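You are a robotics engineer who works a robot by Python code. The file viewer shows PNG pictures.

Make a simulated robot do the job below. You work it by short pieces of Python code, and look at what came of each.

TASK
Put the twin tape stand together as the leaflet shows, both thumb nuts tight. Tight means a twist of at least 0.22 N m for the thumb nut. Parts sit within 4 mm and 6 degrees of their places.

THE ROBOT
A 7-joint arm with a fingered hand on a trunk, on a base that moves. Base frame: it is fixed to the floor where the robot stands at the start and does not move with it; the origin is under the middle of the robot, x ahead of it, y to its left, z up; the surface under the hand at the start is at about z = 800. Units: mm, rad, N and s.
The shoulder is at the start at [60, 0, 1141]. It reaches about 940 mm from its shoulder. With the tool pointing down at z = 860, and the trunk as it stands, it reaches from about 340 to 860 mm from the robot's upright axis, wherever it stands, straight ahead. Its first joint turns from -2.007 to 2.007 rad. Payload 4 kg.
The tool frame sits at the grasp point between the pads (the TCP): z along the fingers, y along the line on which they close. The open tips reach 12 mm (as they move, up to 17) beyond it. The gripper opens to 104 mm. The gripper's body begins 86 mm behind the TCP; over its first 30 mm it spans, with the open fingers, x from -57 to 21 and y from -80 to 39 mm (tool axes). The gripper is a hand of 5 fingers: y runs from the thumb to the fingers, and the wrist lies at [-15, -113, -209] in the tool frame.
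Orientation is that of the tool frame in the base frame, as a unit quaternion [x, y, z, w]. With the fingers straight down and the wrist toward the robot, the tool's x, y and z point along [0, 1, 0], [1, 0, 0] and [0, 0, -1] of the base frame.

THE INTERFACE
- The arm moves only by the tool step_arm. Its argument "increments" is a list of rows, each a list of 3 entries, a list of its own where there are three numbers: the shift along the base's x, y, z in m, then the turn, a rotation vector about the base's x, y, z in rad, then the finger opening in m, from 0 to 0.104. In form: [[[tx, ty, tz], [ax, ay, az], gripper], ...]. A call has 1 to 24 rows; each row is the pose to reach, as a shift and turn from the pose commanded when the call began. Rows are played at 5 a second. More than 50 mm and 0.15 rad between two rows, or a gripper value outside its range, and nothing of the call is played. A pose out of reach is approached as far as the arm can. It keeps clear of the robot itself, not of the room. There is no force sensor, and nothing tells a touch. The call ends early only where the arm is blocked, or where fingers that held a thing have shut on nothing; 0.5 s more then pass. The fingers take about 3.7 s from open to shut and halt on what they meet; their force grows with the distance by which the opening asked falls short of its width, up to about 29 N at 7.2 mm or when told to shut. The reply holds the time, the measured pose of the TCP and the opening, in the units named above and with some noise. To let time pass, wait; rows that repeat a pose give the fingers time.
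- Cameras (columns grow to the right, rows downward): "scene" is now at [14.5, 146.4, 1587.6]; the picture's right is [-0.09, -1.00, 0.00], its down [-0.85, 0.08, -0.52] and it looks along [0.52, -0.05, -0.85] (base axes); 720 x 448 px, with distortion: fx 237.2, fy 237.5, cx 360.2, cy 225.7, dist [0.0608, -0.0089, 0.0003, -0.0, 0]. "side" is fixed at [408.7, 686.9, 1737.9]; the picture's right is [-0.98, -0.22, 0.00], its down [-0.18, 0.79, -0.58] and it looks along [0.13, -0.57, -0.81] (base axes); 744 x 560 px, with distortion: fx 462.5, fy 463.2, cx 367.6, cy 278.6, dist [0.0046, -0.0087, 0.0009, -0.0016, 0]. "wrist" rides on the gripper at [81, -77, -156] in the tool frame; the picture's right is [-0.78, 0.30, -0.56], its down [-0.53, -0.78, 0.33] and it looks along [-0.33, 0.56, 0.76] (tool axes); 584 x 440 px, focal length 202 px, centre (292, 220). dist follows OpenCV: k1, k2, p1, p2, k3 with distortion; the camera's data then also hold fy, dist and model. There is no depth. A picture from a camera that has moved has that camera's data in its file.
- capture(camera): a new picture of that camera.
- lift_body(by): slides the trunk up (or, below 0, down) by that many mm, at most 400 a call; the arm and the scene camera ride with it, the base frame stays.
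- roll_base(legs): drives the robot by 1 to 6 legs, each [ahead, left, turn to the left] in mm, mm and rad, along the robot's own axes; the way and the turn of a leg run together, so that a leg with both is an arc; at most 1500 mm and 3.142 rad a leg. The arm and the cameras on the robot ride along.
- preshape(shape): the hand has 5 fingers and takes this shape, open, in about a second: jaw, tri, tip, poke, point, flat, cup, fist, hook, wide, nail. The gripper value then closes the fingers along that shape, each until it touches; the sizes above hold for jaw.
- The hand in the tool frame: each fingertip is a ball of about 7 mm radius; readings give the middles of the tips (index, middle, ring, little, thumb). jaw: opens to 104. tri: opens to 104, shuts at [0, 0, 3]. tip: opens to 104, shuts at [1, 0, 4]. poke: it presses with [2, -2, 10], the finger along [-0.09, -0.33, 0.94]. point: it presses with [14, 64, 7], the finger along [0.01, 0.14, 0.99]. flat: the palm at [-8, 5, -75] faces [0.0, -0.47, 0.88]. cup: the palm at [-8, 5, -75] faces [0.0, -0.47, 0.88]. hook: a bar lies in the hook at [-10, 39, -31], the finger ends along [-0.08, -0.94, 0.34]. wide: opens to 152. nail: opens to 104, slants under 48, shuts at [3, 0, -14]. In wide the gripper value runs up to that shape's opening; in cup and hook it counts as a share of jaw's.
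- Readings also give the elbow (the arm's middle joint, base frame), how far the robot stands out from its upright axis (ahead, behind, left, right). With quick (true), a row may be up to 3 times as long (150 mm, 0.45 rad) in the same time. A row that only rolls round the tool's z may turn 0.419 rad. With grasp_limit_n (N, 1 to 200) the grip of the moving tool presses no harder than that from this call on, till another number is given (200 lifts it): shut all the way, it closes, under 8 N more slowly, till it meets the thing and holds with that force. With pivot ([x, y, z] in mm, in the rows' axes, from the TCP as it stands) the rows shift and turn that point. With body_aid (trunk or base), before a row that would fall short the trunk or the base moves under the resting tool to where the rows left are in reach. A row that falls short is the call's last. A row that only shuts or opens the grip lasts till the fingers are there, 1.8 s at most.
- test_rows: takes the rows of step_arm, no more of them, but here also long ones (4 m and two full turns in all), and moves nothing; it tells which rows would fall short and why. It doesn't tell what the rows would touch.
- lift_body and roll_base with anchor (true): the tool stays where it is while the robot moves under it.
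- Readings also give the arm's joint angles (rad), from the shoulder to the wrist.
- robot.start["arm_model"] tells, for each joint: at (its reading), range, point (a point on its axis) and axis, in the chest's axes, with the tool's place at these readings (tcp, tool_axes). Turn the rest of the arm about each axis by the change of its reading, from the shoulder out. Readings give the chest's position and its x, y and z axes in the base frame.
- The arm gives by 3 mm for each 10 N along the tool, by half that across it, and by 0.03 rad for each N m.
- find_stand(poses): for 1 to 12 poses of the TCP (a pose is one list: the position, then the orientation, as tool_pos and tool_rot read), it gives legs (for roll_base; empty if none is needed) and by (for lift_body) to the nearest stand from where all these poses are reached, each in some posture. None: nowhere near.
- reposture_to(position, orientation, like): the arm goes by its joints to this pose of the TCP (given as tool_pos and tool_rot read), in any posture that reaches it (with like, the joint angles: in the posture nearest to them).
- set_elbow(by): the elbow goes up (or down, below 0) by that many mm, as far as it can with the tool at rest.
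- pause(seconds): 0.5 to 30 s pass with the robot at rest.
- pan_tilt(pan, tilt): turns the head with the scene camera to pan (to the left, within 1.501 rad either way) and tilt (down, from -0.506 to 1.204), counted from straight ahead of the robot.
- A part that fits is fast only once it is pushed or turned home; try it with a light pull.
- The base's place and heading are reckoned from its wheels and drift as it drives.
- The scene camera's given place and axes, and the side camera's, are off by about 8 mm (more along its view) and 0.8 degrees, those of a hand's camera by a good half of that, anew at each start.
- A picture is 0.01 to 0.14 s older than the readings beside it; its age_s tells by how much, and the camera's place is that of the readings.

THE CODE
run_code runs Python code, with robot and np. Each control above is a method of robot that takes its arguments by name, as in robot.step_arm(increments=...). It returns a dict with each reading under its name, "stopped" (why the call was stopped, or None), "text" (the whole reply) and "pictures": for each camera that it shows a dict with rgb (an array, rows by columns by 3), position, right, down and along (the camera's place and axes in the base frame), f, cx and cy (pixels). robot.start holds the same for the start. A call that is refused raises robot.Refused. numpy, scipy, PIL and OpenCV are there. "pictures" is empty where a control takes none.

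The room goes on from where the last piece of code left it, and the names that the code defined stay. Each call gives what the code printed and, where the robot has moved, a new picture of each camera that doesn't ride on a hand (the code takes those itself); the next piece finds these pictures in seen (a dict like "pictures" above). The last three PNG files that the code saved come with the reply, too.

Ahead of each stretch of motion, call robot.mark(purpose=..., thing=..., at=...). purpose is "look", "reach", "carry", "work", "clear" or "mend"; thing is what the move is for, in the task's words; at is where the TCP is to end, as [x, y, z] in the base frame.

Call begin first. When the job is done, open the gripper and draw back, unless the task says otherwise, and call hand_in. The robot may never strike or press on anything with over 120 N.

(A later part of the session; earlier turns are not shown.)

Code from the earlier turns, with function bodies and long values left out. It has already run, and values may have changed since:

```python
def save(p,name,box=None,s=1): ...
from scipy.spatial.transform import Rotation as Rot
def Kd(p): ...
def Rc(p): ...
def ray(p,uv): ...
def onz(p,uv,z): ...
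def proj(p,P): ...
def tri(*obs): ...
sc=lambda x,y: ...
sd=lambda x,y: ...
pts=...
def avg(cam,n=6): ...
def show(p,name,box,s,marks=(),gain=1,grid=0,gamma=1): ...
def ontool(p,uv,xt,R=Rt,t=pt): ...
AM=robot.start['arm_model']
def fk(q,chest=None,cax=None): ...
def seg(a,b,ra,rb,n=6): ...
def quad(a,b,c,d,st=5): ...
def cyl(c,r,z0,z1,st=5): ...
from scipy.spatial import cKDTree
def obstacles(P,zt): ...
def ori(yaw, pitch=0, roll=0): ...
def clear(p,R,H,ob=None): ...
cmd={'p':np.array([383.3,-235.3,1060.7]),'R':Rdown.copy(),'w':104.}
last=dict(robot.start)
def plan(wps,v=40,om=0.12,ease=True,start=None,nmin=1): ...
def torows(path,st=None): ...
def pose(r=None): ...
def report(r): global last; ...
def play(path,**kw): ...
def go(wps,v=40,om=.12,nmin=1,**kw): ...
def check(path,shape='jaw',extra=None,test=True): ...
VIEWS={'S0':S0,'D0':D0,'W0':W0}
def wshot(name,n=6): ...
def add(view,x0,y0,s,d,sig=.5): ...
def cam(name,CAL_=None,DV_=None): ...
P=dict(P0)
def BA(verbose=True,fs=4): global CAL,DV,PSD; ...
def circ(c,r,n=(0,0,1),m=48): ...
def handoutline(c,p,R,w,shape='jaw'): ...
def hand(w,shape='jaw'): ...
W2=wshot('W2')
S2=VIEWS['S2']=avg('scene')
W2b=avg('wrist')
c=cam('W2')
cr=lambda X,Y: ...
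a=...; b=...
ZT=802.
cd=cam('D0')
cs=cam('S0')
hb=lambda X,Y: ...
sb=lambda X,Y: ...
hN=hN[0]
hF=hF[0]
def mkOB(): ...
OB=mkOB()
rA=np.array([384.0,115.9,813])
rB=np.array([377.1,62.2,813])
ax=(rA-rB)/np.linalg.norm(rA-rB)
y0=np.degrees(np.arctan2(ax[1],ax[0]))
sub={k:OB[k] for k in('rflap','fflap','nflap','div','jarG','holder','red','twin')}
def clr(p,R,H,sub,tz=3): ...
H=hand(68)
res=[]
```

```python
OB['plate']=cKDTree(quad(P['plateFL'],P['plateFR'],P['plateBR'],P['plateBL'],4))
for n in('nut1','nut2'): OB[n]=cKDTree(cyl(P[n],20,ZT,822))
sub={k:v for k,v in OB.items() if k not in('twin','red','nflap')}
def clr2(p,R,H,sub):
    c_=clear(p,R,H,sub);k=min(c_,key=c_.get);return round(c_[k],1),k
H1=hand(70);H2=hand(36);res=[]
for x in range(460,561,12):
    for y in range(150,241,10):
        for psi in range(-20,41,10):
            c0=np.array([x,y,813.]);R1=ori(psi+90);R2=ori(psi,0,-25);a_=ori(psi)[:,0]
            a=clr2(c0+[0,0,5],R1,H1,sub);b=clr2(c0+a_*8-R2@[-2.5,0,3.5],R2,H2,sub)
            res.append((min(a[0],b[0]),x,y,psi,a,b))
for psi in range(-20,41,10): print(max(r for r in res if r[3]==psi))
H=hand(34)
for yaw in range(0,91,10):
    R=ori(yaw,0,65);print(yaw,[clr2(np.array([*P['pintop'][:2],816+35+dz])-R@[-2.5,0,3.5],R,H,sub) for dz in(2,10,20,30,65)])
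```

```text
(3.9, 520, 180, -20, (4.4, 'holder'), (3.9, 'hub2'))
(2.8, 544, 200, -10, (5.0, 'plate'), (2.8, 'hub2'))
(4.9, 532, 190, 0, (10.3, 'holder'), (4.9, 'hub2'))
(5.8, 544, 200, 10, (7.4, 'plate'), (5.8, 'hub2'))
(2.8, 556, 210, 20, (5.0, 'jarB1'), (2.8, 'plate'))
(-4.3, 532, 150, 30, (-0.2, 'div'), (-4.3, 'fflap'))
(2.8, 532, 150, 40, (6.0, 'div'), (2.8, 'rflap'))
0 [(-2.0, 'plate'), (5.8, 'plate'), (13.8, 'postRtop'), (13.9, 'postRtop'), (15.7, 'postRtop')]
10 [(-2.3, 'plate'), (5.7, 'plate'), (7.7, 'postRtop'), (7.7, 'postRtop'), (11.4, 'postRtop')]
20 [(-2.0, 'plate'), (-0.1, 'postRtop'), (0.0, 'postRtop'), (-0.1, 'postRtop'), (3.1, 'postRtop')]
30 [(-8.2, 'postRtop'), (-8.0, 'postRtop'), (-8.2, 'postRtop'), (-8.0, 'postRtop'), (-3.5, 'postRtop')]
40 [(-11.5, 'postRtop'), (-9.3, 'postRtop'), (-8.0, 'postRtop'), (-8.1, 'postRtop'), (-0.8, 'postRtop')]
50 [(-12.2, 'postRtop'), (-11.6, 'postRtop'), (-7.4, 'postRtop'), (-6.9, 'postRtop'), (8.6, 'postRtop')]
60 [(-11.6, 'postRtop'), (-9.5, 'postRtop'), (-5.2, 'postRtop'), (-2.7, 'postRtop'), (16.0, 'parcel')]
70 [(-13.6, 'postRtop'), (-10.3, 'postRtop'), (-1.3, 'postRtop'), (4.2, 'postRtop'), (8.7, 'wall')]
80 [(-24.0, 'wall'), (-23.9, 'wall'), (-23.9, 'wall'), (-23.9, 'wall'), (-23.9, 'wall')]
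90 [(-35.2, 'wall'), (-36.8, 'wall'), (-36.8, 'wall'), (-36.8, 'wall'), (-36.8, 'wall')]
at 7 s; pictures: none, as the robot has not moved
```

```python
cs=cam('S0');c1=cam('W1');c2=cam('W2')
P['trayBR']=tri((cs,(213,243)),(c1,(299,148)),(c2,(227.5,89.5)))[0];P['trayTR']=tri((cs,(165,160)),(c1,(377.5,69.5)))[0];print(P['trayBR'],P['trayTR'])
dv_=np.array([-.22,.975,0])*450
OB['tray']=cKDTree(quad(P['trayTR'],P['trayTR']+dv_,P['trayBR']+dv_,P['trayBR'],8))
P['yellow']=tri((cs,pts['yellow'][0]),(cd,pts['yellow'][1]))[0];OB['yellow']=cKDTree(cyl(P['yellow'],48,ZT,850))
allt={'all':cKDTree(np.vstack([t.data for t in OB.values()]))}
res=[]
for x in range(380,581,15):
    for y in range(330,601,15):
        for psi in range(-60,101,20):
            c0=np.array([x,y,813.]);R2=ori(psi,0,-28);a_=ori(psi)[:,0]
            b=clr2(c0+a_*8-R2@[-2.5,0,3.5],R2,H2,allt)[0]
            if b<8: continue
            for sg in(90,-90):
                if -50<=psi+sg<=130: res.append((min(b,clr2(c0+[0,0,5],ori(psi+sg),H1,allt)[0]),x,y,psi,psi+sg))
for y in range(330,601,15): print(sorted([r for r in res if r[2]==y])[-4:])
for ro in(50,55,60,65):
  for yaw in range(-30,21,10):
    R=ori(yaw,0,ro);print(ro,yaw,[clr2(np.array([*P['pintop'][:2],816+37+dz])-R@[-2.5,0,3.5],R,hand(32),sub) for dz in(2,10,20,30,65)])
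```

```text
[485.326 639.609 807.411] [ 626.002  669.173 1067.833]
[(-6.1, 485, 330, 0, 90), (-5.0, 500, 330, 0, 90), (-3.4, 500, 330, -20, 70)]
[(-6.1, 500, 345, -20, 70), (-3.5, 485, 345, 0, 90), (-2.8, 485, 345, -20, 70), (3.3, 500, 345, 20, 110)]
[(3.1, 485, 360, -40, 50), (3.4, 485, 360, 20, 110), (6.5, 470, 360, -40, 50), (10.8, 500, 360, 20, 110)]
[(5.8, 485, 375, -20, 70), (7.4, 485, 375, -60, 30), (9.0, 470, 375, -40, 50), (10.2, 500, 375, 20, 110)]
[(3.3, 485, 390, -20, 70), (3.7, 485, 390, -40, 50), (8.6, 470, 390, -40, 50), (11.4, 500, 390, 40, -50)]
[(-6.2, 485, 405, -20, 70), (-6.0, 485, 405, 0, 90)]
[(-1.7, 485, 420, 0, 90)]
[]
[]
[(-6.1, 530, 465, 80, -10)]
[(-6.5, 380, 480, 20, 110), (-0.9, 410, 480, 0, 90), (0.6, 395, 480, 20, 110)]
[(6.3, 515, 495, 0, 90), (7.2, 425, 495, 20, 110), (9.6, 410, 495, 40, 130), (10.4, 455, 495, 40, 130)]
[(11.8, 395, 510, 80, -10), (12.7, 440, 510, 0, 90), (14.5, 425, 510, 20, 110), (18.0, 410, 510, 40, 130)]
[(24.0, 500, 525, 40, 130), (24.2, 395, 525, 40, 130), (24.6, 410, 525, 40, 130), (25.6, 380, 525, -40, 50)]
[(33.8, 410, 540, 40, 130), (34.6, 395, 540, -40, 50), (37.5, 395, 540, 40, 130), (39.4, 380, 540, -40, 50)]
[(48.0, 380, 555, 40, 130), (49.0, 395, 555, -40, 50), (51.5, 395, 555, 40, 130), (53.2, 380, 555, -40, 50)]
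[(57.0, 410, 570, 40, 130), (62.7, 380, 570, 40, 130), (65.4, 395, 570, 40, 130), (66.2, 380, 570, -40, 50)]
[(65.9, 380, 585, 80, -10), (69.0, 380, 585, 20, 110), (69.3, 395, 585, 40, 130), (77.5, 380, 585, 40, 130)]
[(66.7, 380, 600, 80, -10), (68.1, 380, 600, 60, -30), (70.5, 380, 600, 20, 110), (77.6, 380, 600, 40, 130)]
50 -30 [(-16.4, 'fflap'), (-9.4, 'fflap'), (-0.1, 'fflap'), (9.3, 'fflap'), (40.9, 'fflap')]
50 -20 [(-11.9, 'fflap'), (-4.4, 'fflap'), (4.7, 'fflap'), (13.4, 'fflap'), (38.5, 'postRtop')]
50 -10 [(-4.5, 'fflap'), (2.9, 'fflap'), (11.7, 'fflap'), (19.9, 'postRtop'), (30.7, 'postRtop')]
50 0 [(8.9, 'plate'), (14.4, 'postRtop'), (14.4, 'postRtop'), (14.4, 'postRtop'), (24.0, 'postRtop')]
50 10 [(8.4, 'postRtop'), (8.4, 'postRtop'), (8.4, 'postRtop'), (8.4, 'postRtop'), (16.3, 'postRtop')]
50 20 [(1.2, 'postRtop'), (1.2, 'postRtop'), (1.2, 'postRtop'), (1.6, 'postRtop'), (10.8, 'postRtop')]
55 -30 [(-30.9, 'fflap'), (-24.5, 'fflap'), (-15.1, 'fflap'), (-5.3, 'fflap'), (27.0, 'fflap')]
55 -20 [(-27.4, 'fflap'), (-19.8, 'fflap'), (-10.1, 'fflap'), (-1.1, 'fflap'), (31.5, 'fflap')]
55 -10 [(-16.9, 'fflap'), (-10.5, 'fflap'), (-1.9, 'fflap'), (6.3, 'fflap'), (28.6, 'postRtop')]
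55 0 [(5.6, 'plate'), (13.6, 'plate'), (14.4, 'postRtop'), (14.4, 'postRtop'), (21.3, 'postRtop')]
55 10 [(5.6, 'plate'), (8.2, 'postRtop'), (8.1, 'postRtop'), (8.2, 'postRtop'), (14.6, 'postRtop')]
55 20 [(0.8, 'postRtop'), (0.9, 'postRtop'), (0.8, 'postRtop'), (0.8, 'postRtop'), (7.5, 'postRtop')]
60 -30 [(-33.3, 'fflap'), (-37.1, 'fflap'), (-30.3, 'fflap'), (-20.3, 'fflap'), (12.5, 'fflap')]
60 -20 [(-37.9, 'fflap'), (-35.7, 'fflap'), (-25.8, 'fflap'), (-15.8, 'fflap'), (16.6, 'fflap')]
60 -10 [(-19.8, 'fflap'), (-17.5, 'fflap'), (-11.8, 'fflap'), (-5.4, 'fflap'), (24.2, 'fflap')]
60 0 [(2.6, 'plate'), (10.5, 'plate'), (14.3, 'postRtop'), (14.4, 'postRtop'), (18.8, 'postRtop')]
60 10 [(2.8, 'plate'), (8.0, 'postRtop'), (8.1, 'postRtop'), (8.0, 'postRtop'), (13.2, 'postRtop')]
60 20 [(0.3, 'postRtop'), (0.4, 'postRtop'), (0.3, 'postRtop'), (0.4, 'postRtop'), (4.4, 'postRtop')]
65 -30 [(-34.9, 'fflap'), (-33.6, 'fflap'), (-37.3, 'fflap'), (-33.6, 'fflap'), (-2.3, 'fflap')]
65 -20 [(-34.9, 'fflap'), (-37.3, 'fflap'), (-38.2, 'fflap'), (-31.2, 'fflap'), (1.1, 'fflap')]
65 -10 [(-11.9, 'fflap'), (-13.3, 'fflap'), (-13.7, 'fflap'), (-11.7, 'fflap'), (11.1, 'fflap')]
65 0 [(-0.2, 'plate'), (7.7, 'plate'), (14.3, 'postRtop'), (14.3, 'postRtop'), (16.9, 'postRtop')]
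65 10 [(-0.2, 'plate'), (7.7, 'plate'), (8.0, 'postRtop'), (8.1, 'postRtop'), (12.3, 'postRtop')]
65 20 [(-0.2, 'plate'), (0.2, 'postRtop'), (0.2, 'postRtop'), (0.2, 'postRtop'), (3.6, 'postRtop')]
at 7 s; pictures: none, as the robot has not moved
```

```python
Rb=ori(y0,0,-2);gb=(rA+rB)/2+[0,0,1.5]-Rb@[-1.5,0,3.5];print(gb)
def pathclr(path,shape='jaw',ob=None,extra=None):
    return min(clr2(p,R,hand(w,shape) if extra is None else np.vstack([hand(w,shape),extra]),ob or allt)[0] for p,R,w in path)
res=[]
for x in(384,390,396):
    for y in(108,116,124):
        for yw in(58,66):
            for ro in(10,15,20):
                res.append((pathclr(plan([([x,y,872],ori(yw,1,ro),50),(gb+[0,0,30],Rb,68)],v=6,om=.04)),x,y,yw,ro))
print(sorted(res)[-5:])
_,x,y,yw,ro=max(res)
path=plan([([x,y,872],ori(yw,1,ro),50),(gb+[0,0,30],Rb,68)],v=20,om=.11);check(path)
```

```text
[378.942  89.257 817.946]
[(12.0, 396, 108, 58, 15), (12.0, 396, 116, 58, 20), (12.5, 390, 108, 58, 20), (12.9, 396, 108, 66, 20), (13.2, 384, 108, 58, 20)]
9 rows; clearance {'rflap': (13.4, 2), 'fflap': (26.1, 0), 'box': (22.9, 0), 'div': (14.2, 2), 'jarG': (15.0, 2), 'twin': (29.7, 2), 'holder': (26.5, 7), 'red': (37.4, 8)}
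every row is in reach
fingertips at the last pose, as now bent (base frame): [[377.0, 115.0, 843.0], [394.0, 113.0, 844.0], [410.0, 112.0, 848.0], [425.0, 112.0, 861.0], [376.0, 65.0, 844.0]]
at 7 s; pictures: scene, side
```

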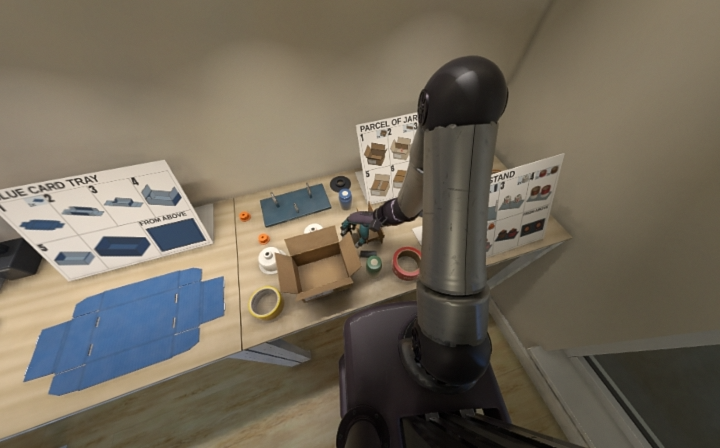

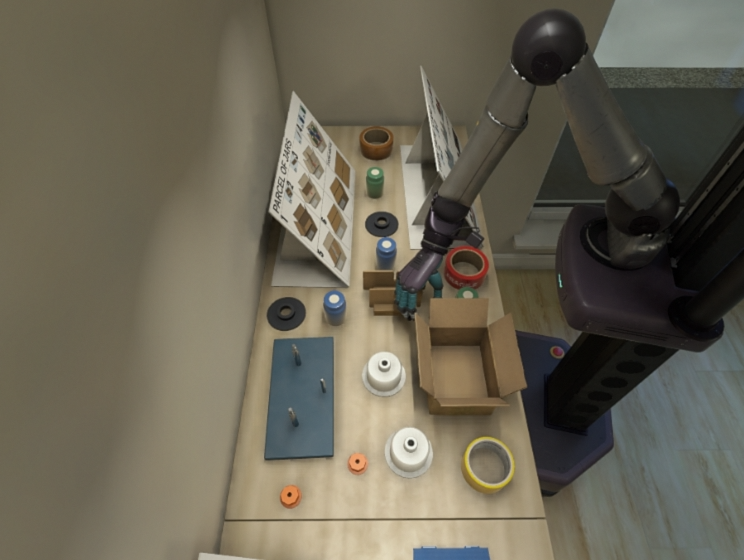

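```python
robot.mark(purpose='mend',thing='guide roller (tipped over)',at=gb.round().tolist())
path=[(p,R,path[min(i+1,len(path)-1)][2]) for i,(p,R,w_) in enumerate(path)]
play(path)
W3=wshot('W3');c=cam('W3')
def rollermarks(c,a,b,r=11): return [proj(c,circ(a,r,a-b)),proj(c,circ(b,r,a-b))]
def tipsw(): p,R=pose();return np.array(last['fingertips'])@R.T+p
def allmarks(c): return proj(c,[v for v in P.values() if (v-c['position'])@c['along']>20])
print(tipsw())
show(W3,'a.png',(0,0,584,440),2,[allmarks(c)],grid=20,gamma=.7)
show(W3,'b.png',(220,190,380,350),6,rollermarks(c,rA,rB)+[proj(c,tipsw())],grid=10,gamma=.6)
```

```text
t 8.8 pos [380.1  89.2 847.7] err [ 1.158 -0.057 -0.246] roterr [ 0.002  0.001 -0.   ] w 66.0 stopped None 
  q [0.049, 0.742, -0.035, 2.18, -1.749, -0.679, 0.3] elbow [294.3, -10.4, 1397.8] chest [1.9, 1.0, 1140.0]
[[379.451 130.026 843.487]
 [396.971 128.981 843.483]
 [412.885 127.021 848.63 ]
 [427.843 126.174 862.347]
 [374.631  48.17  844.202]]
at 9 s; pictures: scene, side, a.png, b.png
```

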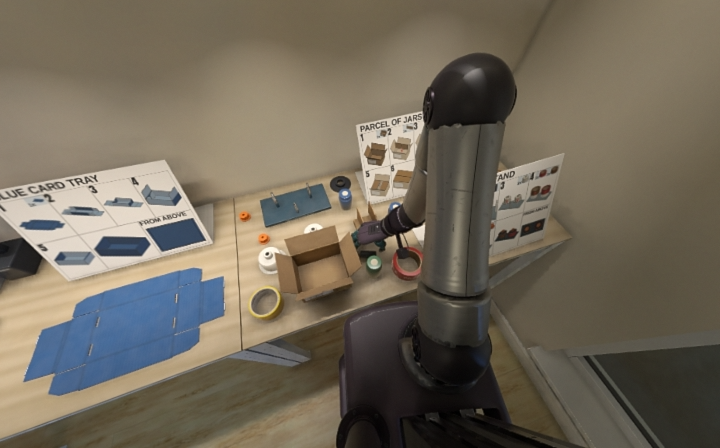

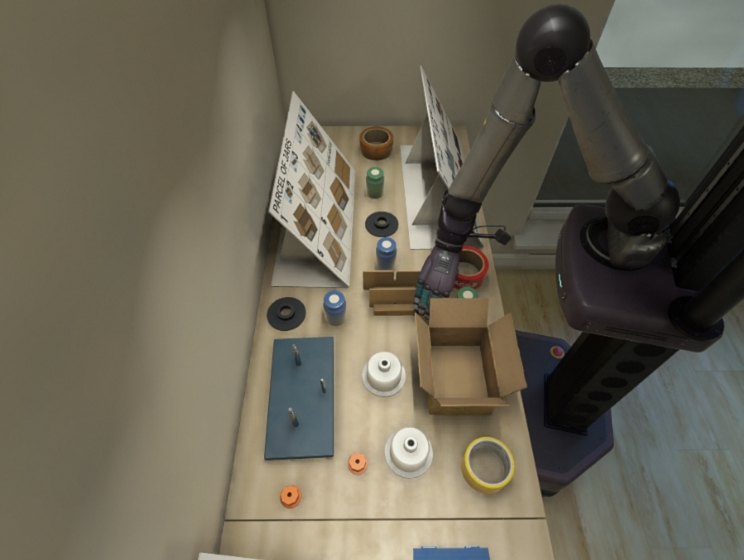

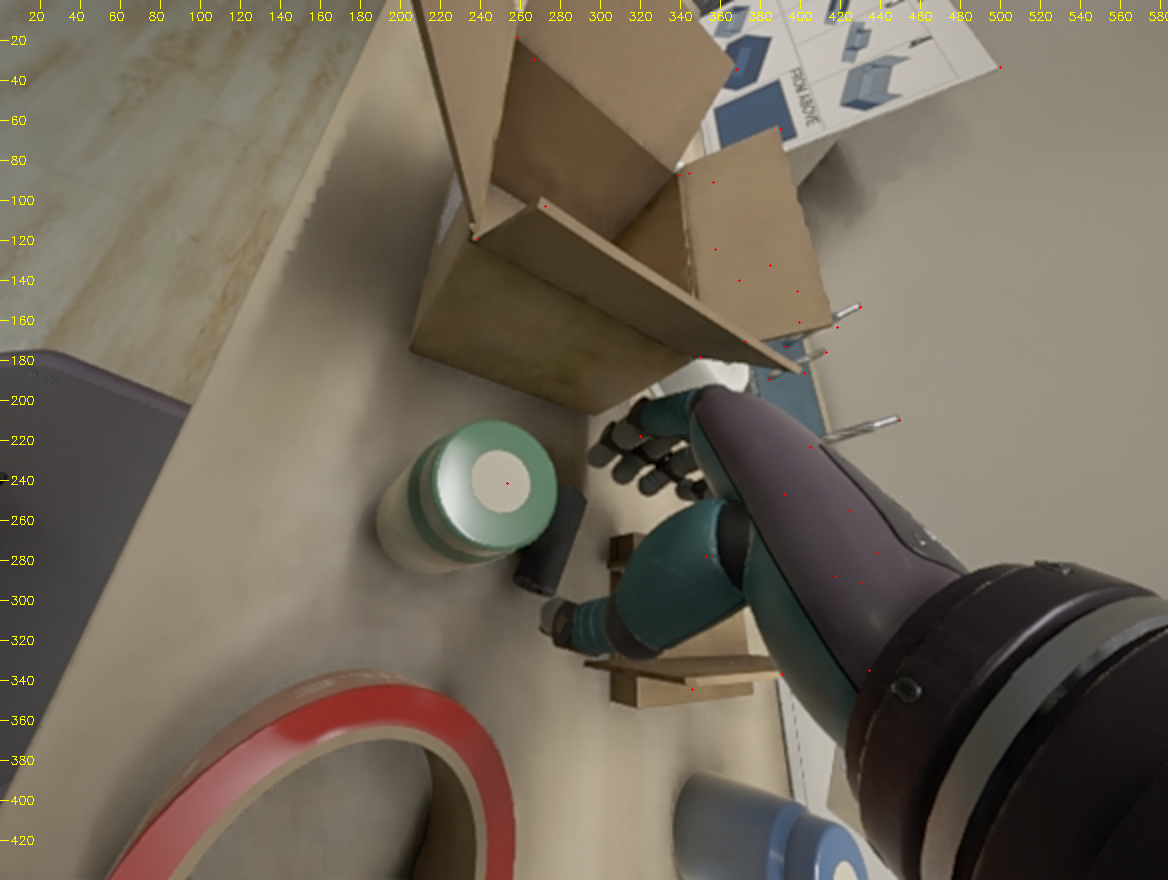

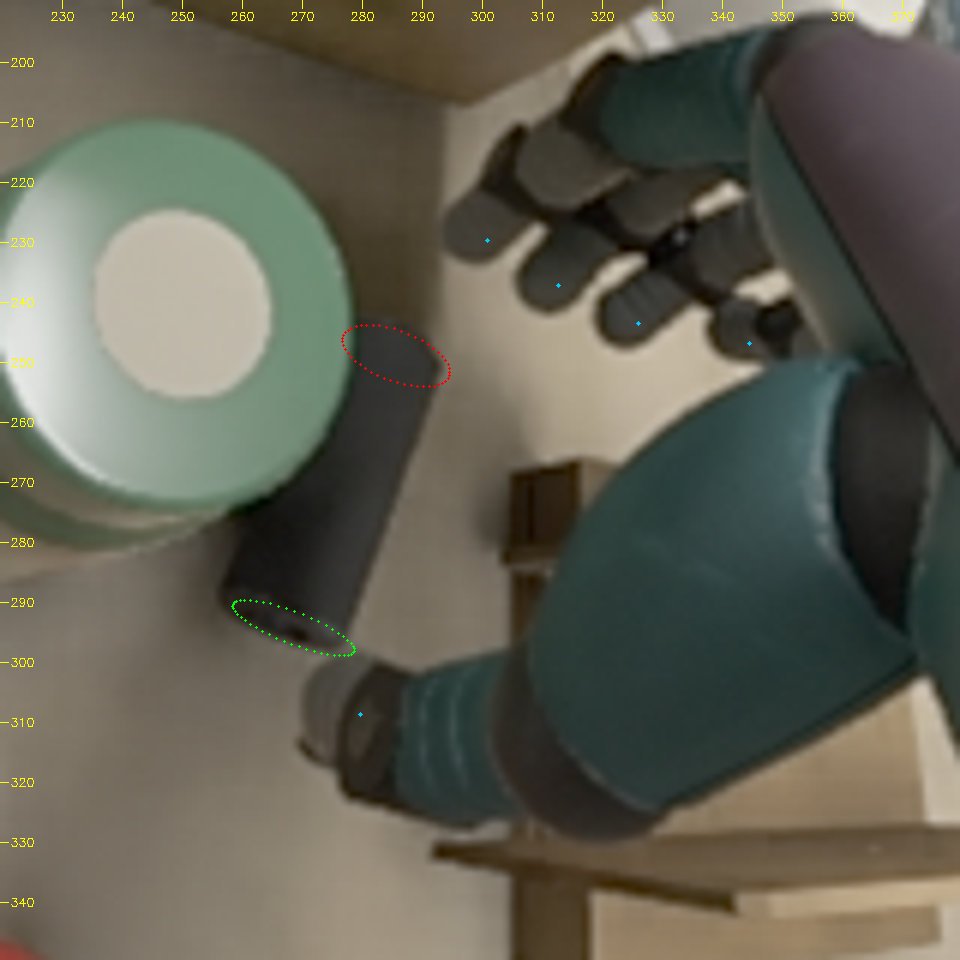

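```python
for n in('W0','W1','W2','W3'):
    v=VIEWS[n];print(n,v['tR'].T@(v['position']-v['tp']),Rot.from_matrix(v['tR'].T@Rc(v)).as_rotvec()*1000,*((v['cmd']['R'].T@(v['position']-v['cmd']['p']),Rot.from_matrix(v['cmd']['R'].T@Rc(v)).as_rotvec()*1000) if 'cmd' in v else ()))
def grip(w,**kw):
    r=play([(cmd['p'],cmd['R'],w)],**kw);print('  tips',r['fingertips']);return r
go([(gb+[-1,0,0],Rb,68)],v=15)
r=grip(44,grasp_limit_n=8)
W4=wshot('W4');c=cam('W4')
show(W4,'b.png',(220,190,380,350),6,rollermarks(c,rA,rB)+[proj(c,tipsw())],grid=10,gamma=.5)
```

```text
W0 [  80.208  -76.687 -155.3  ] [-673.878  670.937 2507.824]
W1 [  82.606  -77.644 -154.255] [-677.737  670.718 2507.672] [  79.775  -75.501 -155.155] [-670.305  672.246 2507.393]
W2 [  80.741  -77.868 -154.774] [-672.116  669.817 2507.401] [  81.041  -77.535 -155.355] [-676.301  664.819 2507.076]
W3 [  82.66   -76.921 -154.56 ] [-670.169  671.83  2508.82 ] [  81.387  -77.137 -154.189] [-669.914  674.932 2509.225]
t 10.3 pos [379.5  89.  816.7] err [ 1.558 -0.257 -1.246] roterr [ 0.002  0.003 -0.   ] w 66.0 stopped None 
  q [0.07, 0.845, -0.012, 2.152, -1.663, -0.658, 0.183] elbow [318.2, -18.4, 1372.2] chest [1.9, 1.0, 1140.1]
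t 11.8 pos [379.3  88.5 817.2] err [ 1.358 -0.757 -0.746] roterr [ 0.004  0.003 -0.002] w 50.2 stopped None 
  q [0.07, 0.843, -0.014, 2.154, -1.665, -0.66, 0.183] elbow [321.4, -20.9, 1374.0] chest [2.0, 1.0, 1140.0]
  tips [[5.6, 33.5, 3.8], [-11.1, 34.1, 4.9], [-27.1, 27.6, 0.9], [-42.6, 29.4, -12.5], [0.0, -31.4, 3.1]]
at 12 s; pictures: scene, side, b.png
```

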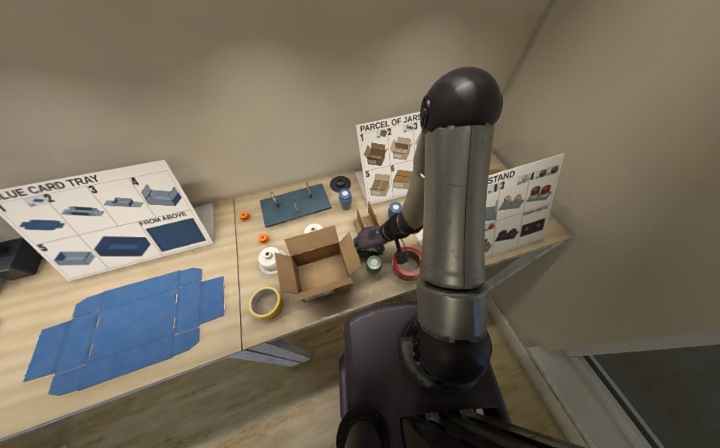

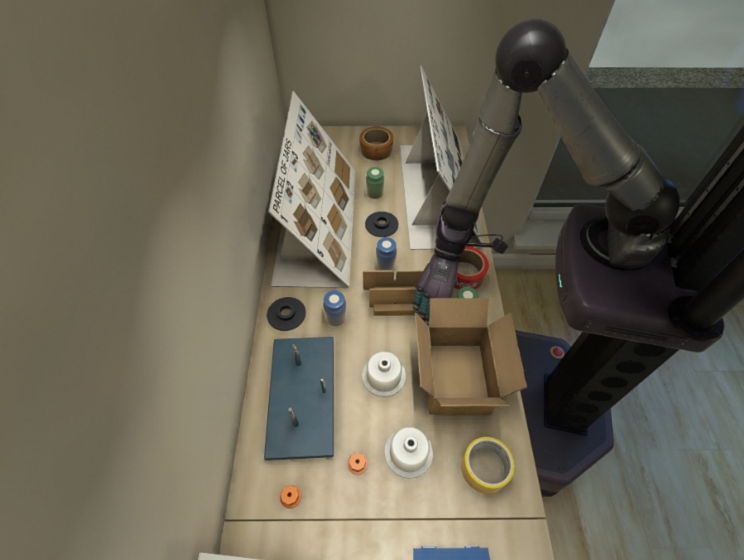

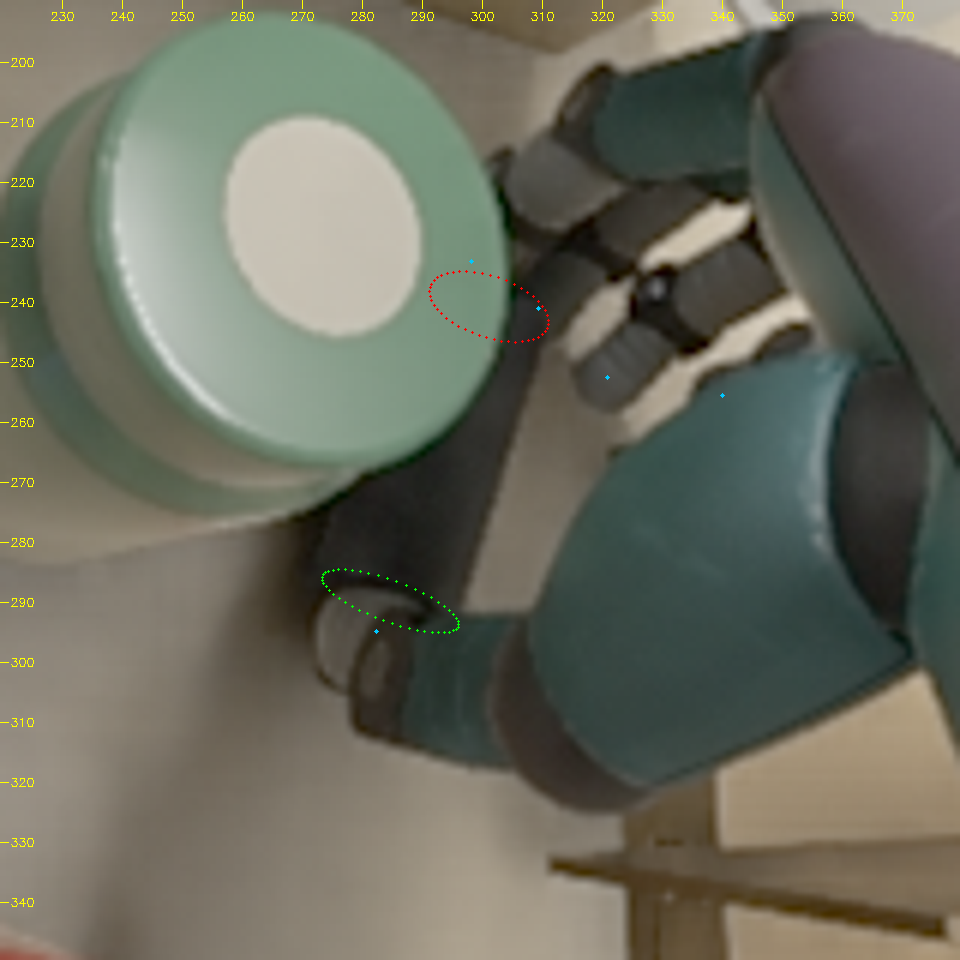

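```python
spot=np.array([425,548,813.]);psi=20
Rrel=ori(psi+90,0,-2);grel=spot+[0,0,1.5]-Rrel@[-1.5,0,3.5]
ex=seg([-1.5,-20,4],[-1.5,20,4],12,12)
path=plan([(gb+[0,-8,45],Rb),(gb+[3,-16,115],Rb),([425,130,985],ori(88,0,-2)),([465,330,975],ori(98,0,-2)),(grel+[5,-15,115],Rrel),(grel+[0,0,12],Rrel)])
check(path,extra=ex)
R2=ori(psi,0,-30);g2=spot+ori(psi)[:,0]*8-R2@[-2.5,0,3.5];print(clr2(g2,R2,hand(36),OB))
Ri=ori(2,0,60);gi=np.array([*P['pintop'][:2],816+37.])-Ri@[-2.5,0,3.5]
t=robot.test_rows(increments=torows(path[2::3]+[(grel,Rrel,44),(grel+[0,0,30],Rrel,44),(g2+[0,0,25],R2,44),(g2,R2,44),(g2+[0,0,100],R2,44),(gi+[0,0,100],Ri,44),(gi+[0,0,10],Ri,44)]));print(t['text'])
```

```text
20 rows; clearance {'rflap': (17.4, 1), 'fflap': (23.6, 6), 'box': (43.2, 0), 'div': (11.6, 1), 'jarG': (23.8, 0), 'twin': (45.4, 0), 'holder': (14.3, 0), 'red': (37.4, 0), 'hub1': (52.2, 19), 'nut2': (44.2, 19), 'tray': (59.5, 19)}
every row is in reach
fingertips at the last pose, as now bent (base frame): [[407.0, 577.0, 825.0], [423.0, 584.0, 826.0], [440.0, 583.0, 830.0], [454.0, 590.0, 843.0], [435.0, 518.0, 826.0]]
(56.5, 'tray')
would fall short: row 9, 10, 11, 12 (row 9: joint 7 at its end (1 is at the shoulder); short by 3.0 mm and 0.401 rad; another posture of the arm reaches the last pose; with body_aid the robot looks for a place from which the rows are in reach)
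fingertips at the last pose, as now bent (base frame): [[616.0, 348.0, 870.0], [617.0, 339.0, 855.0], [612.0, 328.0, 843.0], [613.0, 309.0, 835.0], [551.0, 342.0, 865.0]]
at 12 s; pictures: scene, side
```

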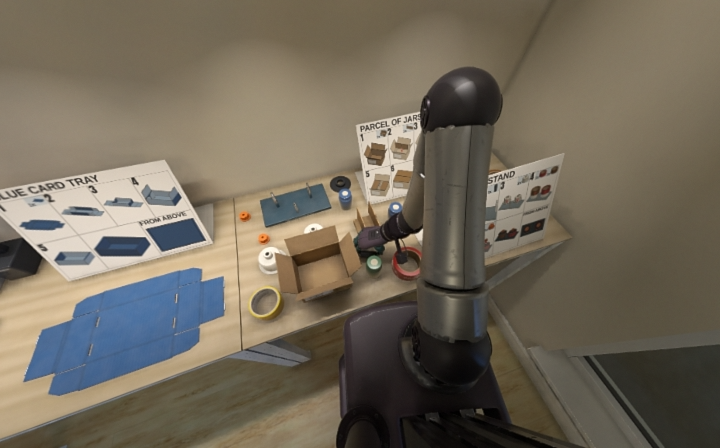

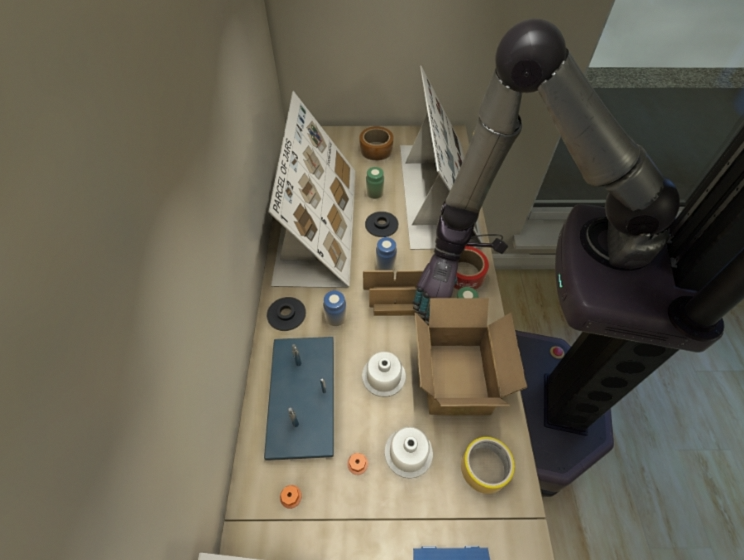

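```python
LIM=np.array(AM['range'])
AX=[np.array(a)/np.linalg.norm(a) for a in AM['axis']];PT=[np.array(p) for p in AM['point']]
def rod(a,t):
    K=np.array([[0,-a[2],a[1]],[a[2],0,-a[0]],[-a[1],a[0],0]]);return np.eye(3)+np.sin(t)*K+(1-np.cos(t))*K@K
def fk2(q,chest=None):
    R=np.eye(3);t=np.array(last['chest position'] if chest is None else chest,float);J=[];A=[]
    for i in range(7):
        J.append(R@PT[i]+t);A.append(R@AX[i]);Ri=rod(AX[i],q[i]-AM['at'][i]);t=t+R@(PT[i]-Ri@PT[i]);R=R@Ri
    return R@np.array(AM['tcp'])+t,R@np.array(AM['tool_axes']).T,np.array(J),np.array(A)
def ik(p,R,q0,fix3=True,chest=None):
    q=np.array(q0,float)
    for it in range(150):
        t,Rq,J,A=fk2(q,chest);e=np.r_[(p-t)/300,Rot.from_matrix(R@Rq.T).as_rotvec()]
        if np.abs(e).max()<1e-4: break
        Jm=np.vstack([np.cross(A,t-J).T/300,A.T])
        if fix3: Jm[:,2]=0
        dq=Jm.T@np.linalg.solve(Jm@Jm.T+1e-3*np.eye(6),e);q+=dq*min(1,.3/np.abs(dq).max())
    return q,round(float(np.abs(e).max()),3)
wrap=lambda a:(a+np.pi)%(2*np.pi)-np.pi
def both(p,R,chest=None):
    q,e=ik(np.array(p,float),R,[-np.arctan2(p[1],p[0]),1.1,0,1.2,0,.6,0],chest=chest);q=wrap(q);q2=q.copy();q2[4:]=wrap(np.array([q[4]+np.pi,-q[5],q[6]+np.pi]))
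    a,b=(q,q2) if q[5]>0 else (q2,q);return a.round(2),b[4:].round(2),e
print('rel',*both(grel,Rrel))
for ps in(0,20,40,60,80): print('pick',ps,*both(g2,ori(ps,0,-30)))
print('ins',*both(gi+[0,0,60],Ri),*both(gi+[0,0,10],Ri))
for n in('postLtop','postRtop'):
    for yw in range(-70,130,20): print(n,yw,*both(P[n],ori(yw)))
for n,p_ in[('brown',[641,-450,840]),('red',[327,-40,840]),('disc2',[562,-156,820]),('disc1',[723,169,820]),('hub1',[390,420,860]),('hub2',[469,274,860])]:
    for yw in(-77,-30,13,60,103): print(n,yw,*both(p_,ori(yw)))
```

```text
rel [-0.83  1.25  0.    1.01  0.89  0.74 -1.74] [-2.25 -0.74  1.4 ] 0.0
pick 0 [-1.21  1.73  0.    0.07 -0.78  1.57  1.12] [ 2.37 -1.57 -2.02] 0.031
pick 20 [-1.22  1.44  0.    0.69 -0.92  1.12  1.16] [ 2.22 -1.12 -1.98] 0.0
pick 40 [-1.2   1.29  0.    1.02 -1.15  0.78  1.17] [ 1.99 -0.78 -1.97] 0.0
pick 60 [-1.15  1.19  0.    1.24 -1.51  0.48  1.26] [ 1.63 -0.48 -1.88] 0.0
pick 80 [-1.08  1.14  0.    1.37 -2.25  0.25  1.69] [ 0.89 -0.25 -1.46] 0.0
ins [-0.34  1.01  0.    1.71  2.42  0.82 -1.61] [-0.72 -0.82  1.54] 0.0 [-0.34  1.14  0.    1.65  2.46  0.87 -1.66] [-0.68 -0.87  1.48] 0.0
postLtop -70 [-0.8   1.53  0.    0.16 -0.57  1.73  2.02] [ 2.58 -1.73 -1.13] 0.065
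postLtop -50 [-0.81  1.41  0.    0.4  -0.65  1.44  1.81] [ 2.49 -1.44 -1.33] 0.0
postLtop -30 [-0.8   1.23  0.    0.78 -0.72  1.08  1.66] [ 2.42 -1.08 -1.48] 0.0
postLtop -10 [-0.76  1.12  0.    1.   -0.78  0.76  1.44] [ 2.36 -0.76 -1.7 ] 0.0
postLtop 10 [-0.71  1.06  0.    1.13 -0.72  0.48  1.1 ] [ 2.43 -0.48 -2.04] 0.0
postLtop 30 [-0.64  1.04  0.    1.17 -0.24  0.3   0.33] [ 2.9  -0.3  -2.82] 0.0
postLtop 50 [-0.58  1.06  0.    1.13  0.5   0.37 -0.71] [-2.64 -0.37  2.43] 0.0
postLtop 70 [-0.52  1.12  0.    0.99  0.72  0.63 -1.21] [-2.42 -0.63  1.93] 0.0
postLtop 90 [-0.49  1.24  0.    0.77  0.72  0.94 -1.46] [-2.42 -0.94  1.68] 0.0
postLtop 110 [-0.48  1.43  0.    0.37  0.67  1.31 -1.61] [-2.48 -1.31  1.53] 0.0
postRtop -70 [-0.63  1.32  0.    0.6  -0.62  1.45  2.  ] [ 2.52 -1.45 -1.14] 0.0
postRtop -50 [-0.63  1.16  0.    0.91 -0.72  1.13  1.84] [ 2.42 -1.13 -1.3 ] 0.0
postRtop -30 [-0.6   1.06  0.    1.13 -0.82  0.83  1.66] [ 2.32 -0.83 -1.48] 0.0
postRtop -10 [-0.56  0.99  0.    1.27 -0.88  0.55  1.42] [ 2.26 -0.55 -1.72] 0.0
postRtop 10 [-0.49  0.96  0.    1.34 -0.71  0.29  0.94] [ 2.43 -0.29 -2.2 ] 0.0
postRtop 30 [-0.42  0.96  0.    1.34  0.31  0.21 -0.39] [-2.83 -0.21  2.75] 0.0
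postRtop 50 [-0.35  1.    0.    1.26  0.8   0.43 -1.18] [-2.34 -0.43  1.96] 0.0
postRtop 70 [-0.31  1.07  0.    1.1   0.81  0.72 -1.48] [-2.33 -0.72  1.66] 0.0
postRtop 90 [-0.29  1.18  0.    0.88  0.74  1.02 -1.67] [-2.4  -1.02  1.47] 0.0
postRtop 110 [-0.29  1.34  0.    0.55  0.66  1.35 -1.82] [-2.48 -1.35  1.32] 0.0
brown -77 [ 0.57  1.32  0.    0.79 -0.73  0.68  1.28] [ 2.41 -0.68 -1.87] 0.0
brown -30 [ 0.71  1.27  0.    0.89  0.32  0.36 -0.45] [-2.82 -0.36  2.69] 0.0
brown 13 [ 0.8   1.52  0.    0.38  0.66  0.99 -1.33] [-2.48 -0.99  1.81] 0.0
brown 60 [ 0.81  1.54  0.    0.29  0.61  1.42 -1.96] [-2.53 -1.42  1.18] 0.143
brown 103 [ 0.73  1.54  0.    0.27  0.32  1.76 -2.56] [-2.82 -1.76  0.59] 0.309
red -77 [-0.29  0.74  0.    2.4  -1.51  0.65 -3.14] [ 1.63 -0.65  0.  ] 0.0
red -30 [-0.02  0.78  0.    2.61 -2.72  0.87 -2.97] [ 0.42 -0.87  0.17] 0.0
red 13 [0.47 0.76 0.   2.56 2.57 0.79 2.98] [-0.58 -0.79 -0.17] 0.0
red 60 [ 0.58  0.74  0.    2.31  1.4   0.66 -3.  ] [-1.74 -0.66  0.14] 0.0
red 103 [ 0.45  0.79  0.    2.09  0.68  0.83 -2.86] [-2.46 -0.83  0.28] 0.0
disc2 -77 [ 0.11  0.98  0.    1.64 -1.2   0.66  2.28] [ 1.94 -0.66 -0.87] 0.0
disc2 -30 [ 0.28  0.92  0.    1.83 -2.59  0.28  2.8 ] [ 0.55 -0.28 -0.34] 0.0
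disc2 13 [ 0.46  0.95  0.    1.73  1.73  0.4  -2.33] [-1.41 -0.4   0.81] 0.0
disc2 60 [ 0.52  1.09  0.    1.39  0.88  0.89 -2.22] [-2.26 -0.89  0.92] 0.0
disc2 103 [ 0.45  1.25  0.    1.01  0.5   1.35 -2.48] [-2.64 -1.35  0.66] 0.0
disc1 -77 [-0.42  1.55  0.    0.36 -0.64  1.41  1.93] [ 2.5  -1.41 -1.22] 0.0
disc1 -30 [-0.36  1.23  0.    1.05 -0.92  0.63  1.59] [ 2.22 -0.63 -1.55] 0.0
disc1 13 [-0.23  1.17  0.    1.19  0.    0.14 -0.  ] [-3.14 -0.14  3.14] 0.0
disc1 60 [-0.1   1.3   0.    0.9   0.84  0.72 -1.53] [-2.31 -0.72  1.61] 0.0
disc1 103 [-0.09  1.81  0.   -0.16  0.63  1.59 -1.73] [-2.51 -1.59  1.41] 0.044
hub1 -77 [-1.07  1.16  0.    1.06 -0.42  1.45  2.58] [ 2.73 -1.45 -0.57] 0.0
hub1 -30 [-1.12  0.97  0.    1.47 -0.83  0.95  2.23] [ 2.31 -0.95 -0.91] 0.0
hub1 13 [-1.04  0.85  0.    1.76 -1.47  0.46  2.16] [ 1.68 -0.46 -0.98] 0.0
hub1 60 [-0.83  0.83  0.    1.82  2.4   0.19 -2.58] [-0.75 -0.19  0.57] 0.0
hub1 103 [-0.7   0.92  0.    1.6   1.14  0.63 -2.06] [-2.   -0.63  1.09] 0.0
hub2 -77 [-0.8   1.    0.    1.41 -0.58  1.19  2.49] [ 2.57 -1.19 -0.65] 0.0
hub2 -30 [-0.81  0.85  0.    1.77 -1.13  0.7   2.29] [ 2.01 -0.7  -0.85] 0.0
hub2 13 [-0.66  0.77  0.    1.97 -2.22  0.32  2.6 ] [ 0.92 -0.32 -0.54] 0.0
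hub2 60 [-0.43  0.8   0.    1.9   1.85  0.37 -2.38] [-1.29 -0.37  0.76] 0.0
hub2 103 [-0.35  0.91  0.    1.62  0.98  0.8  -2.22] [-2.16 -0.8   0.92] 0.0
at 12 s; pictures: none, as the robot has not moved
```

```python
t=robot.test_rows(increments=torows(path[2::3]+[(grel,Rrel,44),(grel+[0,0,30],Rrel,44),(grel+[0,0,50],ori(85,20,-8),44),(grel+[0,0,50],ori(55,22,-18),44),(g2+[0,0,25],R2,44),(g2,R2,44),(g2+[10,-10,80],ori(20,10,-22),44),(np.array([490,450,970.]),ori(15,25,10),44),(np.array([540,380,970.]),ori(8,18,40),44),(gi+[0,0,90],Ri,44),(gi+[0,0,10],Ri,44)]));print(t['text'])
```

```text
every row is in reach
fingertips at the last pose, as now bent (base frame): [[616.0, 348.0, 870.0], [617.0, 339.0, 855.0], [612.0, 328.0, 843.0], [613.0, 309.0, 835.0], [551.0, 342.0, 865.0]]
at 12 s; pictures: scene, side
```

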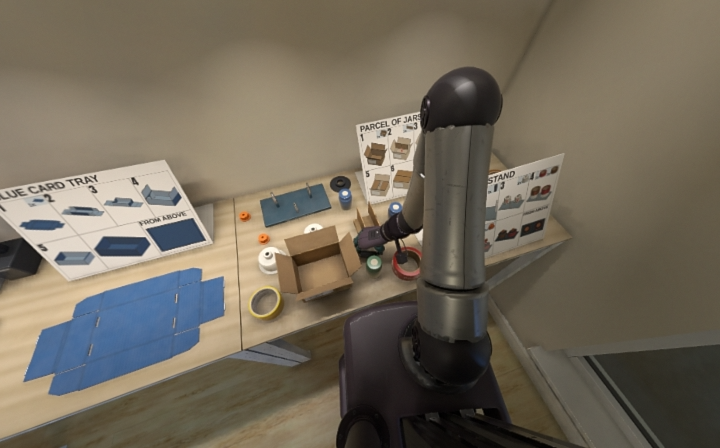

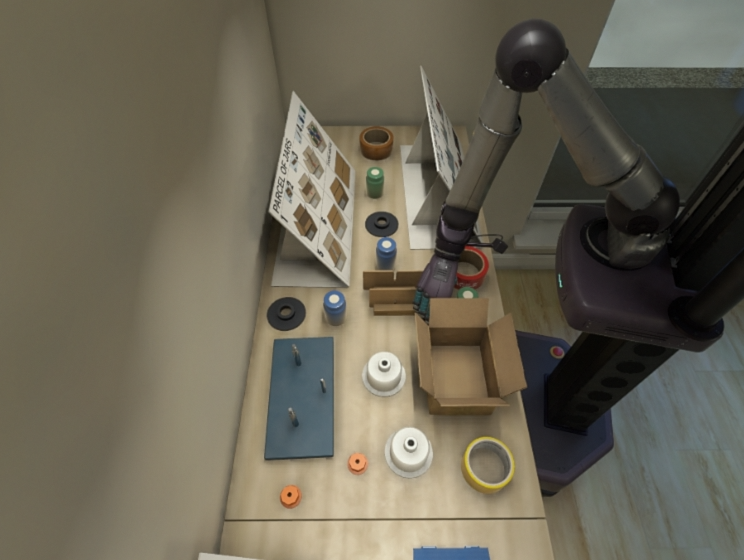

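```python
robot.mark(purpose='mend',thing='guide roller: out of the narrow lane, to regrip it',at=grel.round().tolist())
path=plan([(gb+[-2,-8,45],Rb),(gb+[0,-16,115],Rb),([425,130,990],ori(88,0,-2)),([468,330,975],ori(98,0,-2)),(grel+[5,-15,100],Rrel),(grel+[0,0,6],Rrel)],v=36)
check(path,extra=ex,test=False)
play(path)
W5=wshot('W5');c=cam('W5');D5=VIEWS['D5']=avg('side');S5=VIEWS['S5']=avg('scene')
p_,R_=pose();a=p_+R_@[-1.5,27,4];b=p_+R_@[-1.5,-27,4];print(last['fingertips'],a,b)
show(W5,'a.png',(0,0,584,440),2,[allmarks(c)]+rollermarks(c,a,b),grid=20,gamma=.7)
show(D5,'b.png',(320,440,440,560),7,rollermarks(cam('D5'),a,b)+[proj(cam('D5'),tipsw())],grid=10,gamma=.7)
```

```text
22 rows; clearance {'rflap': (15.8, 2), 'fflap': (28.7, 7), 'box': (42.7, 0), 'div': (11.6, 1), 'jarG': (22.9, 0), 'twin': (45.9, 0), 'holder': (14.1, 0), 'red': (36.9, 0), 'hub1': (50.2, 21), 'nut2': (41.9, 21), 'lflap': (59.3, 21), 'tray': (57.1, 21)}
t 16.8 pos [424.1 548.3 824.2] err [0.623 0.854 0.254] roterr [-0.002  0.002  0.001] w 49.8 stopped None 
  q [-0.803, 1.237, 0.045, 1.011, -2.321, -0.731, 1.436] elbow [289.6, 235.5, 1255.2] chest [2.1, 3.1, 1141.2]
[[5.6, 33.5, 3.8], [-11.9, 33.1, 3.8], [-26.9, 26.5, -0.1], [-42.6, 29.4, -12.5], [0.0, -31.4, 3.1]] [416.382 574.218 820.206] [434.881 523.486 820.294]
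at 17 s; pictures: scene, side, a.png, b.png
```

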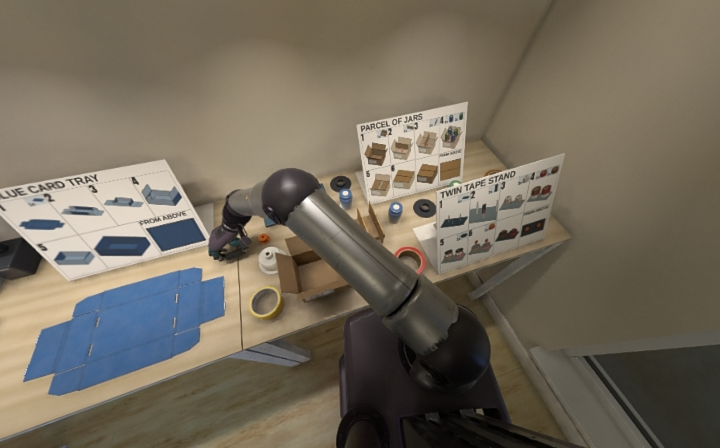

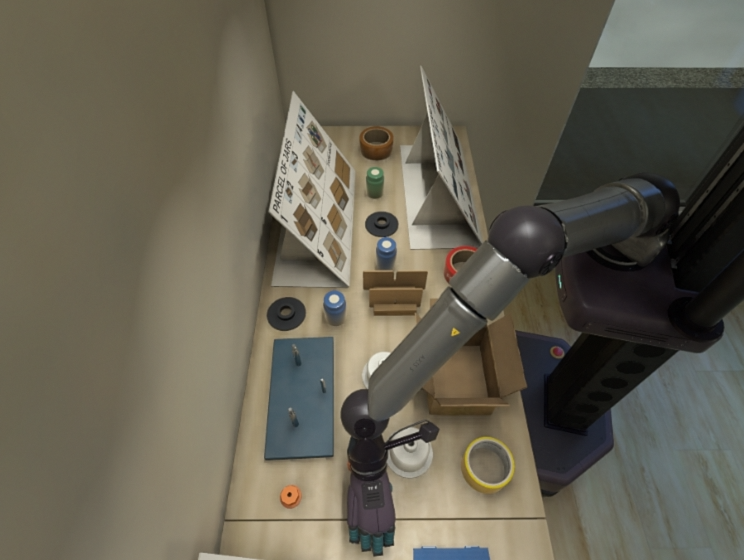

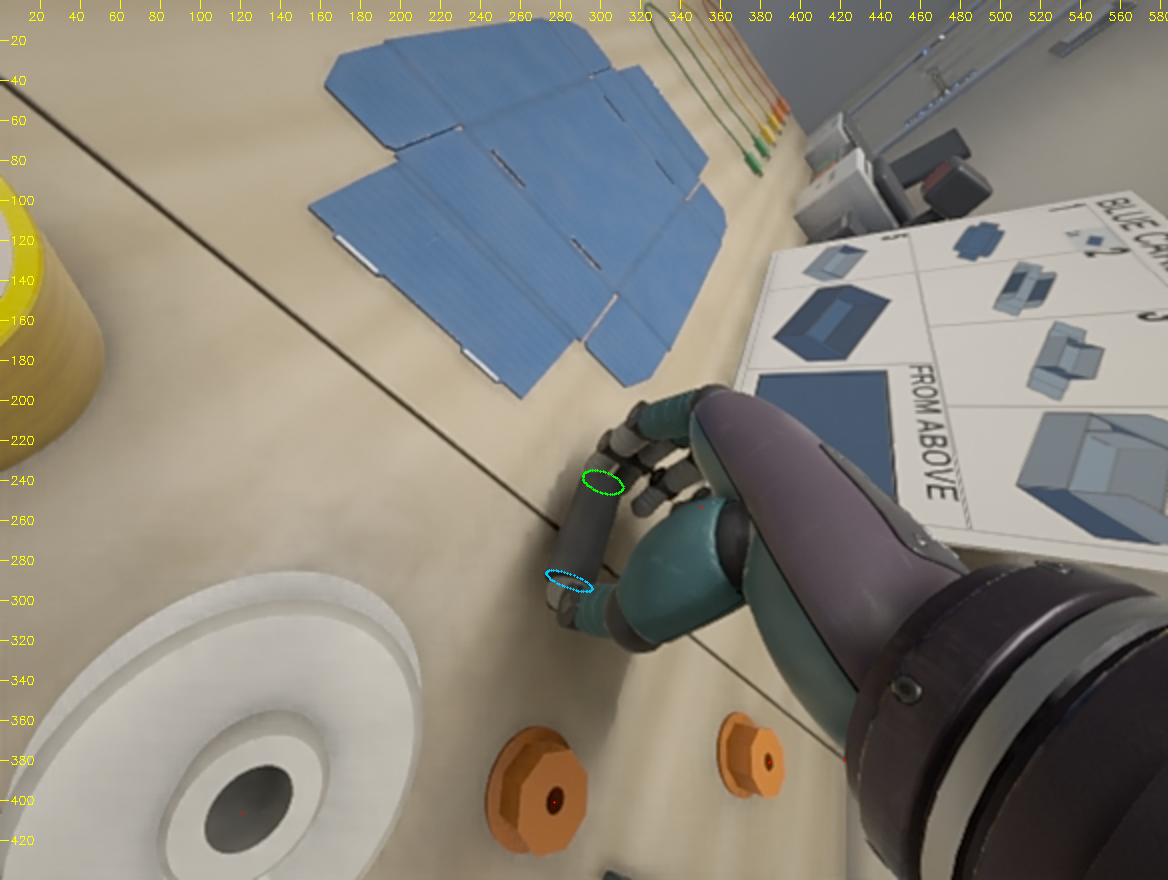

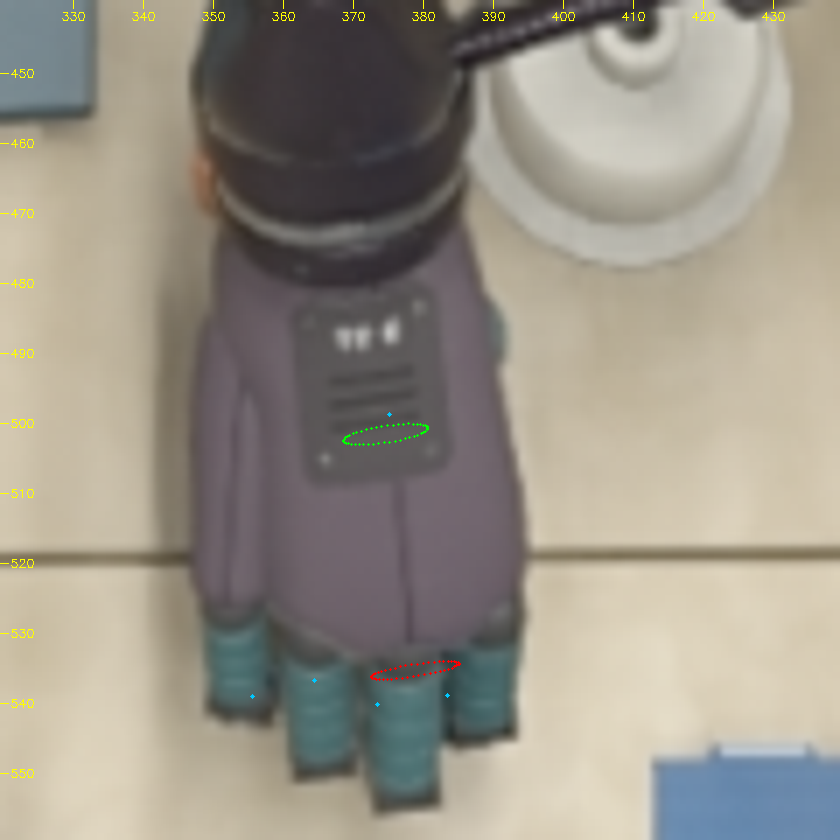

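```python
go([(grel+[0,0,-1],Rrel)],v=10)
grip(66)
g2=spot+[0.5,0.5,1.5]+ori(psi)[:,0]*9-R2@[-2.5,0,3.5]
path=plan([(grel+[0,0,30],Rrel,66),(grel+[0,0,50],ori(85,20,-8),52),(grel+[0,4,50],ori(55,22,-18),42),(g2+[0,0,32],R2,36)],v=20,om=.135)
check(path,test=False)
robot.mark(purpose='mend',thing='guide roller: regrip across',at=g2.round().tolist())
play(path)
W6=wshot('W6');c=cam('W6');D6=VIEWS['D6']=avg('side')
a=spot+ori(psi)[:,0]*27;b=spot-ori(psi)[:,0]*27
show(W6,'a.png',(0,0,584,440),2,[allmarks(c)],grid=20,gamma=.7)
show(W6,'b.png',(220,190,380,350),6,rollermarks(c,a,b)+[proj(c,tipsw())],grid=10,gamma=.6)
```

```text
t 17.4 pos [424.8 547.6 818. ] err [1.323 0.154 1.054] roterr [-0.007  0.003  0.001] w 49.7 stopped None 
  q [-0.801, 1.25, 0.049, 1.011, -2.316, -0.724, 1.426] elbow [293.4, 237.1, 1250.0] chest [2.2, 3.2, 1141.2]
t 18.4 pos [424.9 547.3 818. ] err [ 1.423 -0.146  1.054] roterr [-0.007  0.003  0.003] w 66.0 stopped None 
  q [-0.801, 1.25, 0.049, 1.011, -2.316, -0.724, 1.426] elbow [293.4, 237.1, 1250.0] chest [2.1, 3.1, 1141.2]
  tips [[5.7, 40.1, 4.1], [-9.9, 40.8, 4.0], [-26.3, 40.1, -0.1], [-41.9, 40.4, -12.2], [0.2, -41.6, 3.3]]
18 rows; clearance {'hub1': (42.7, 6), 'nut2': (36.5, 0), 'tray': (53.4, 0), 'lflap': (36.7, 7), 'fflap': (41.5, 6)}
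t 22.7 pos [421.1 559.7 848.1] err [ 0.017 -0.936 -0.181] roterr [-0.002 -0.     0.003] w 36.6 stopped None 
  q [-0.853, 1.66, 1.356, 0.74, -2.246, 1.604, 1.136] elbow [288.5, 262.3, 1110.8] chest [0.7, 2.2, 1140.9]
at 23 s; pictures: scene, side, a.png, b.png
```

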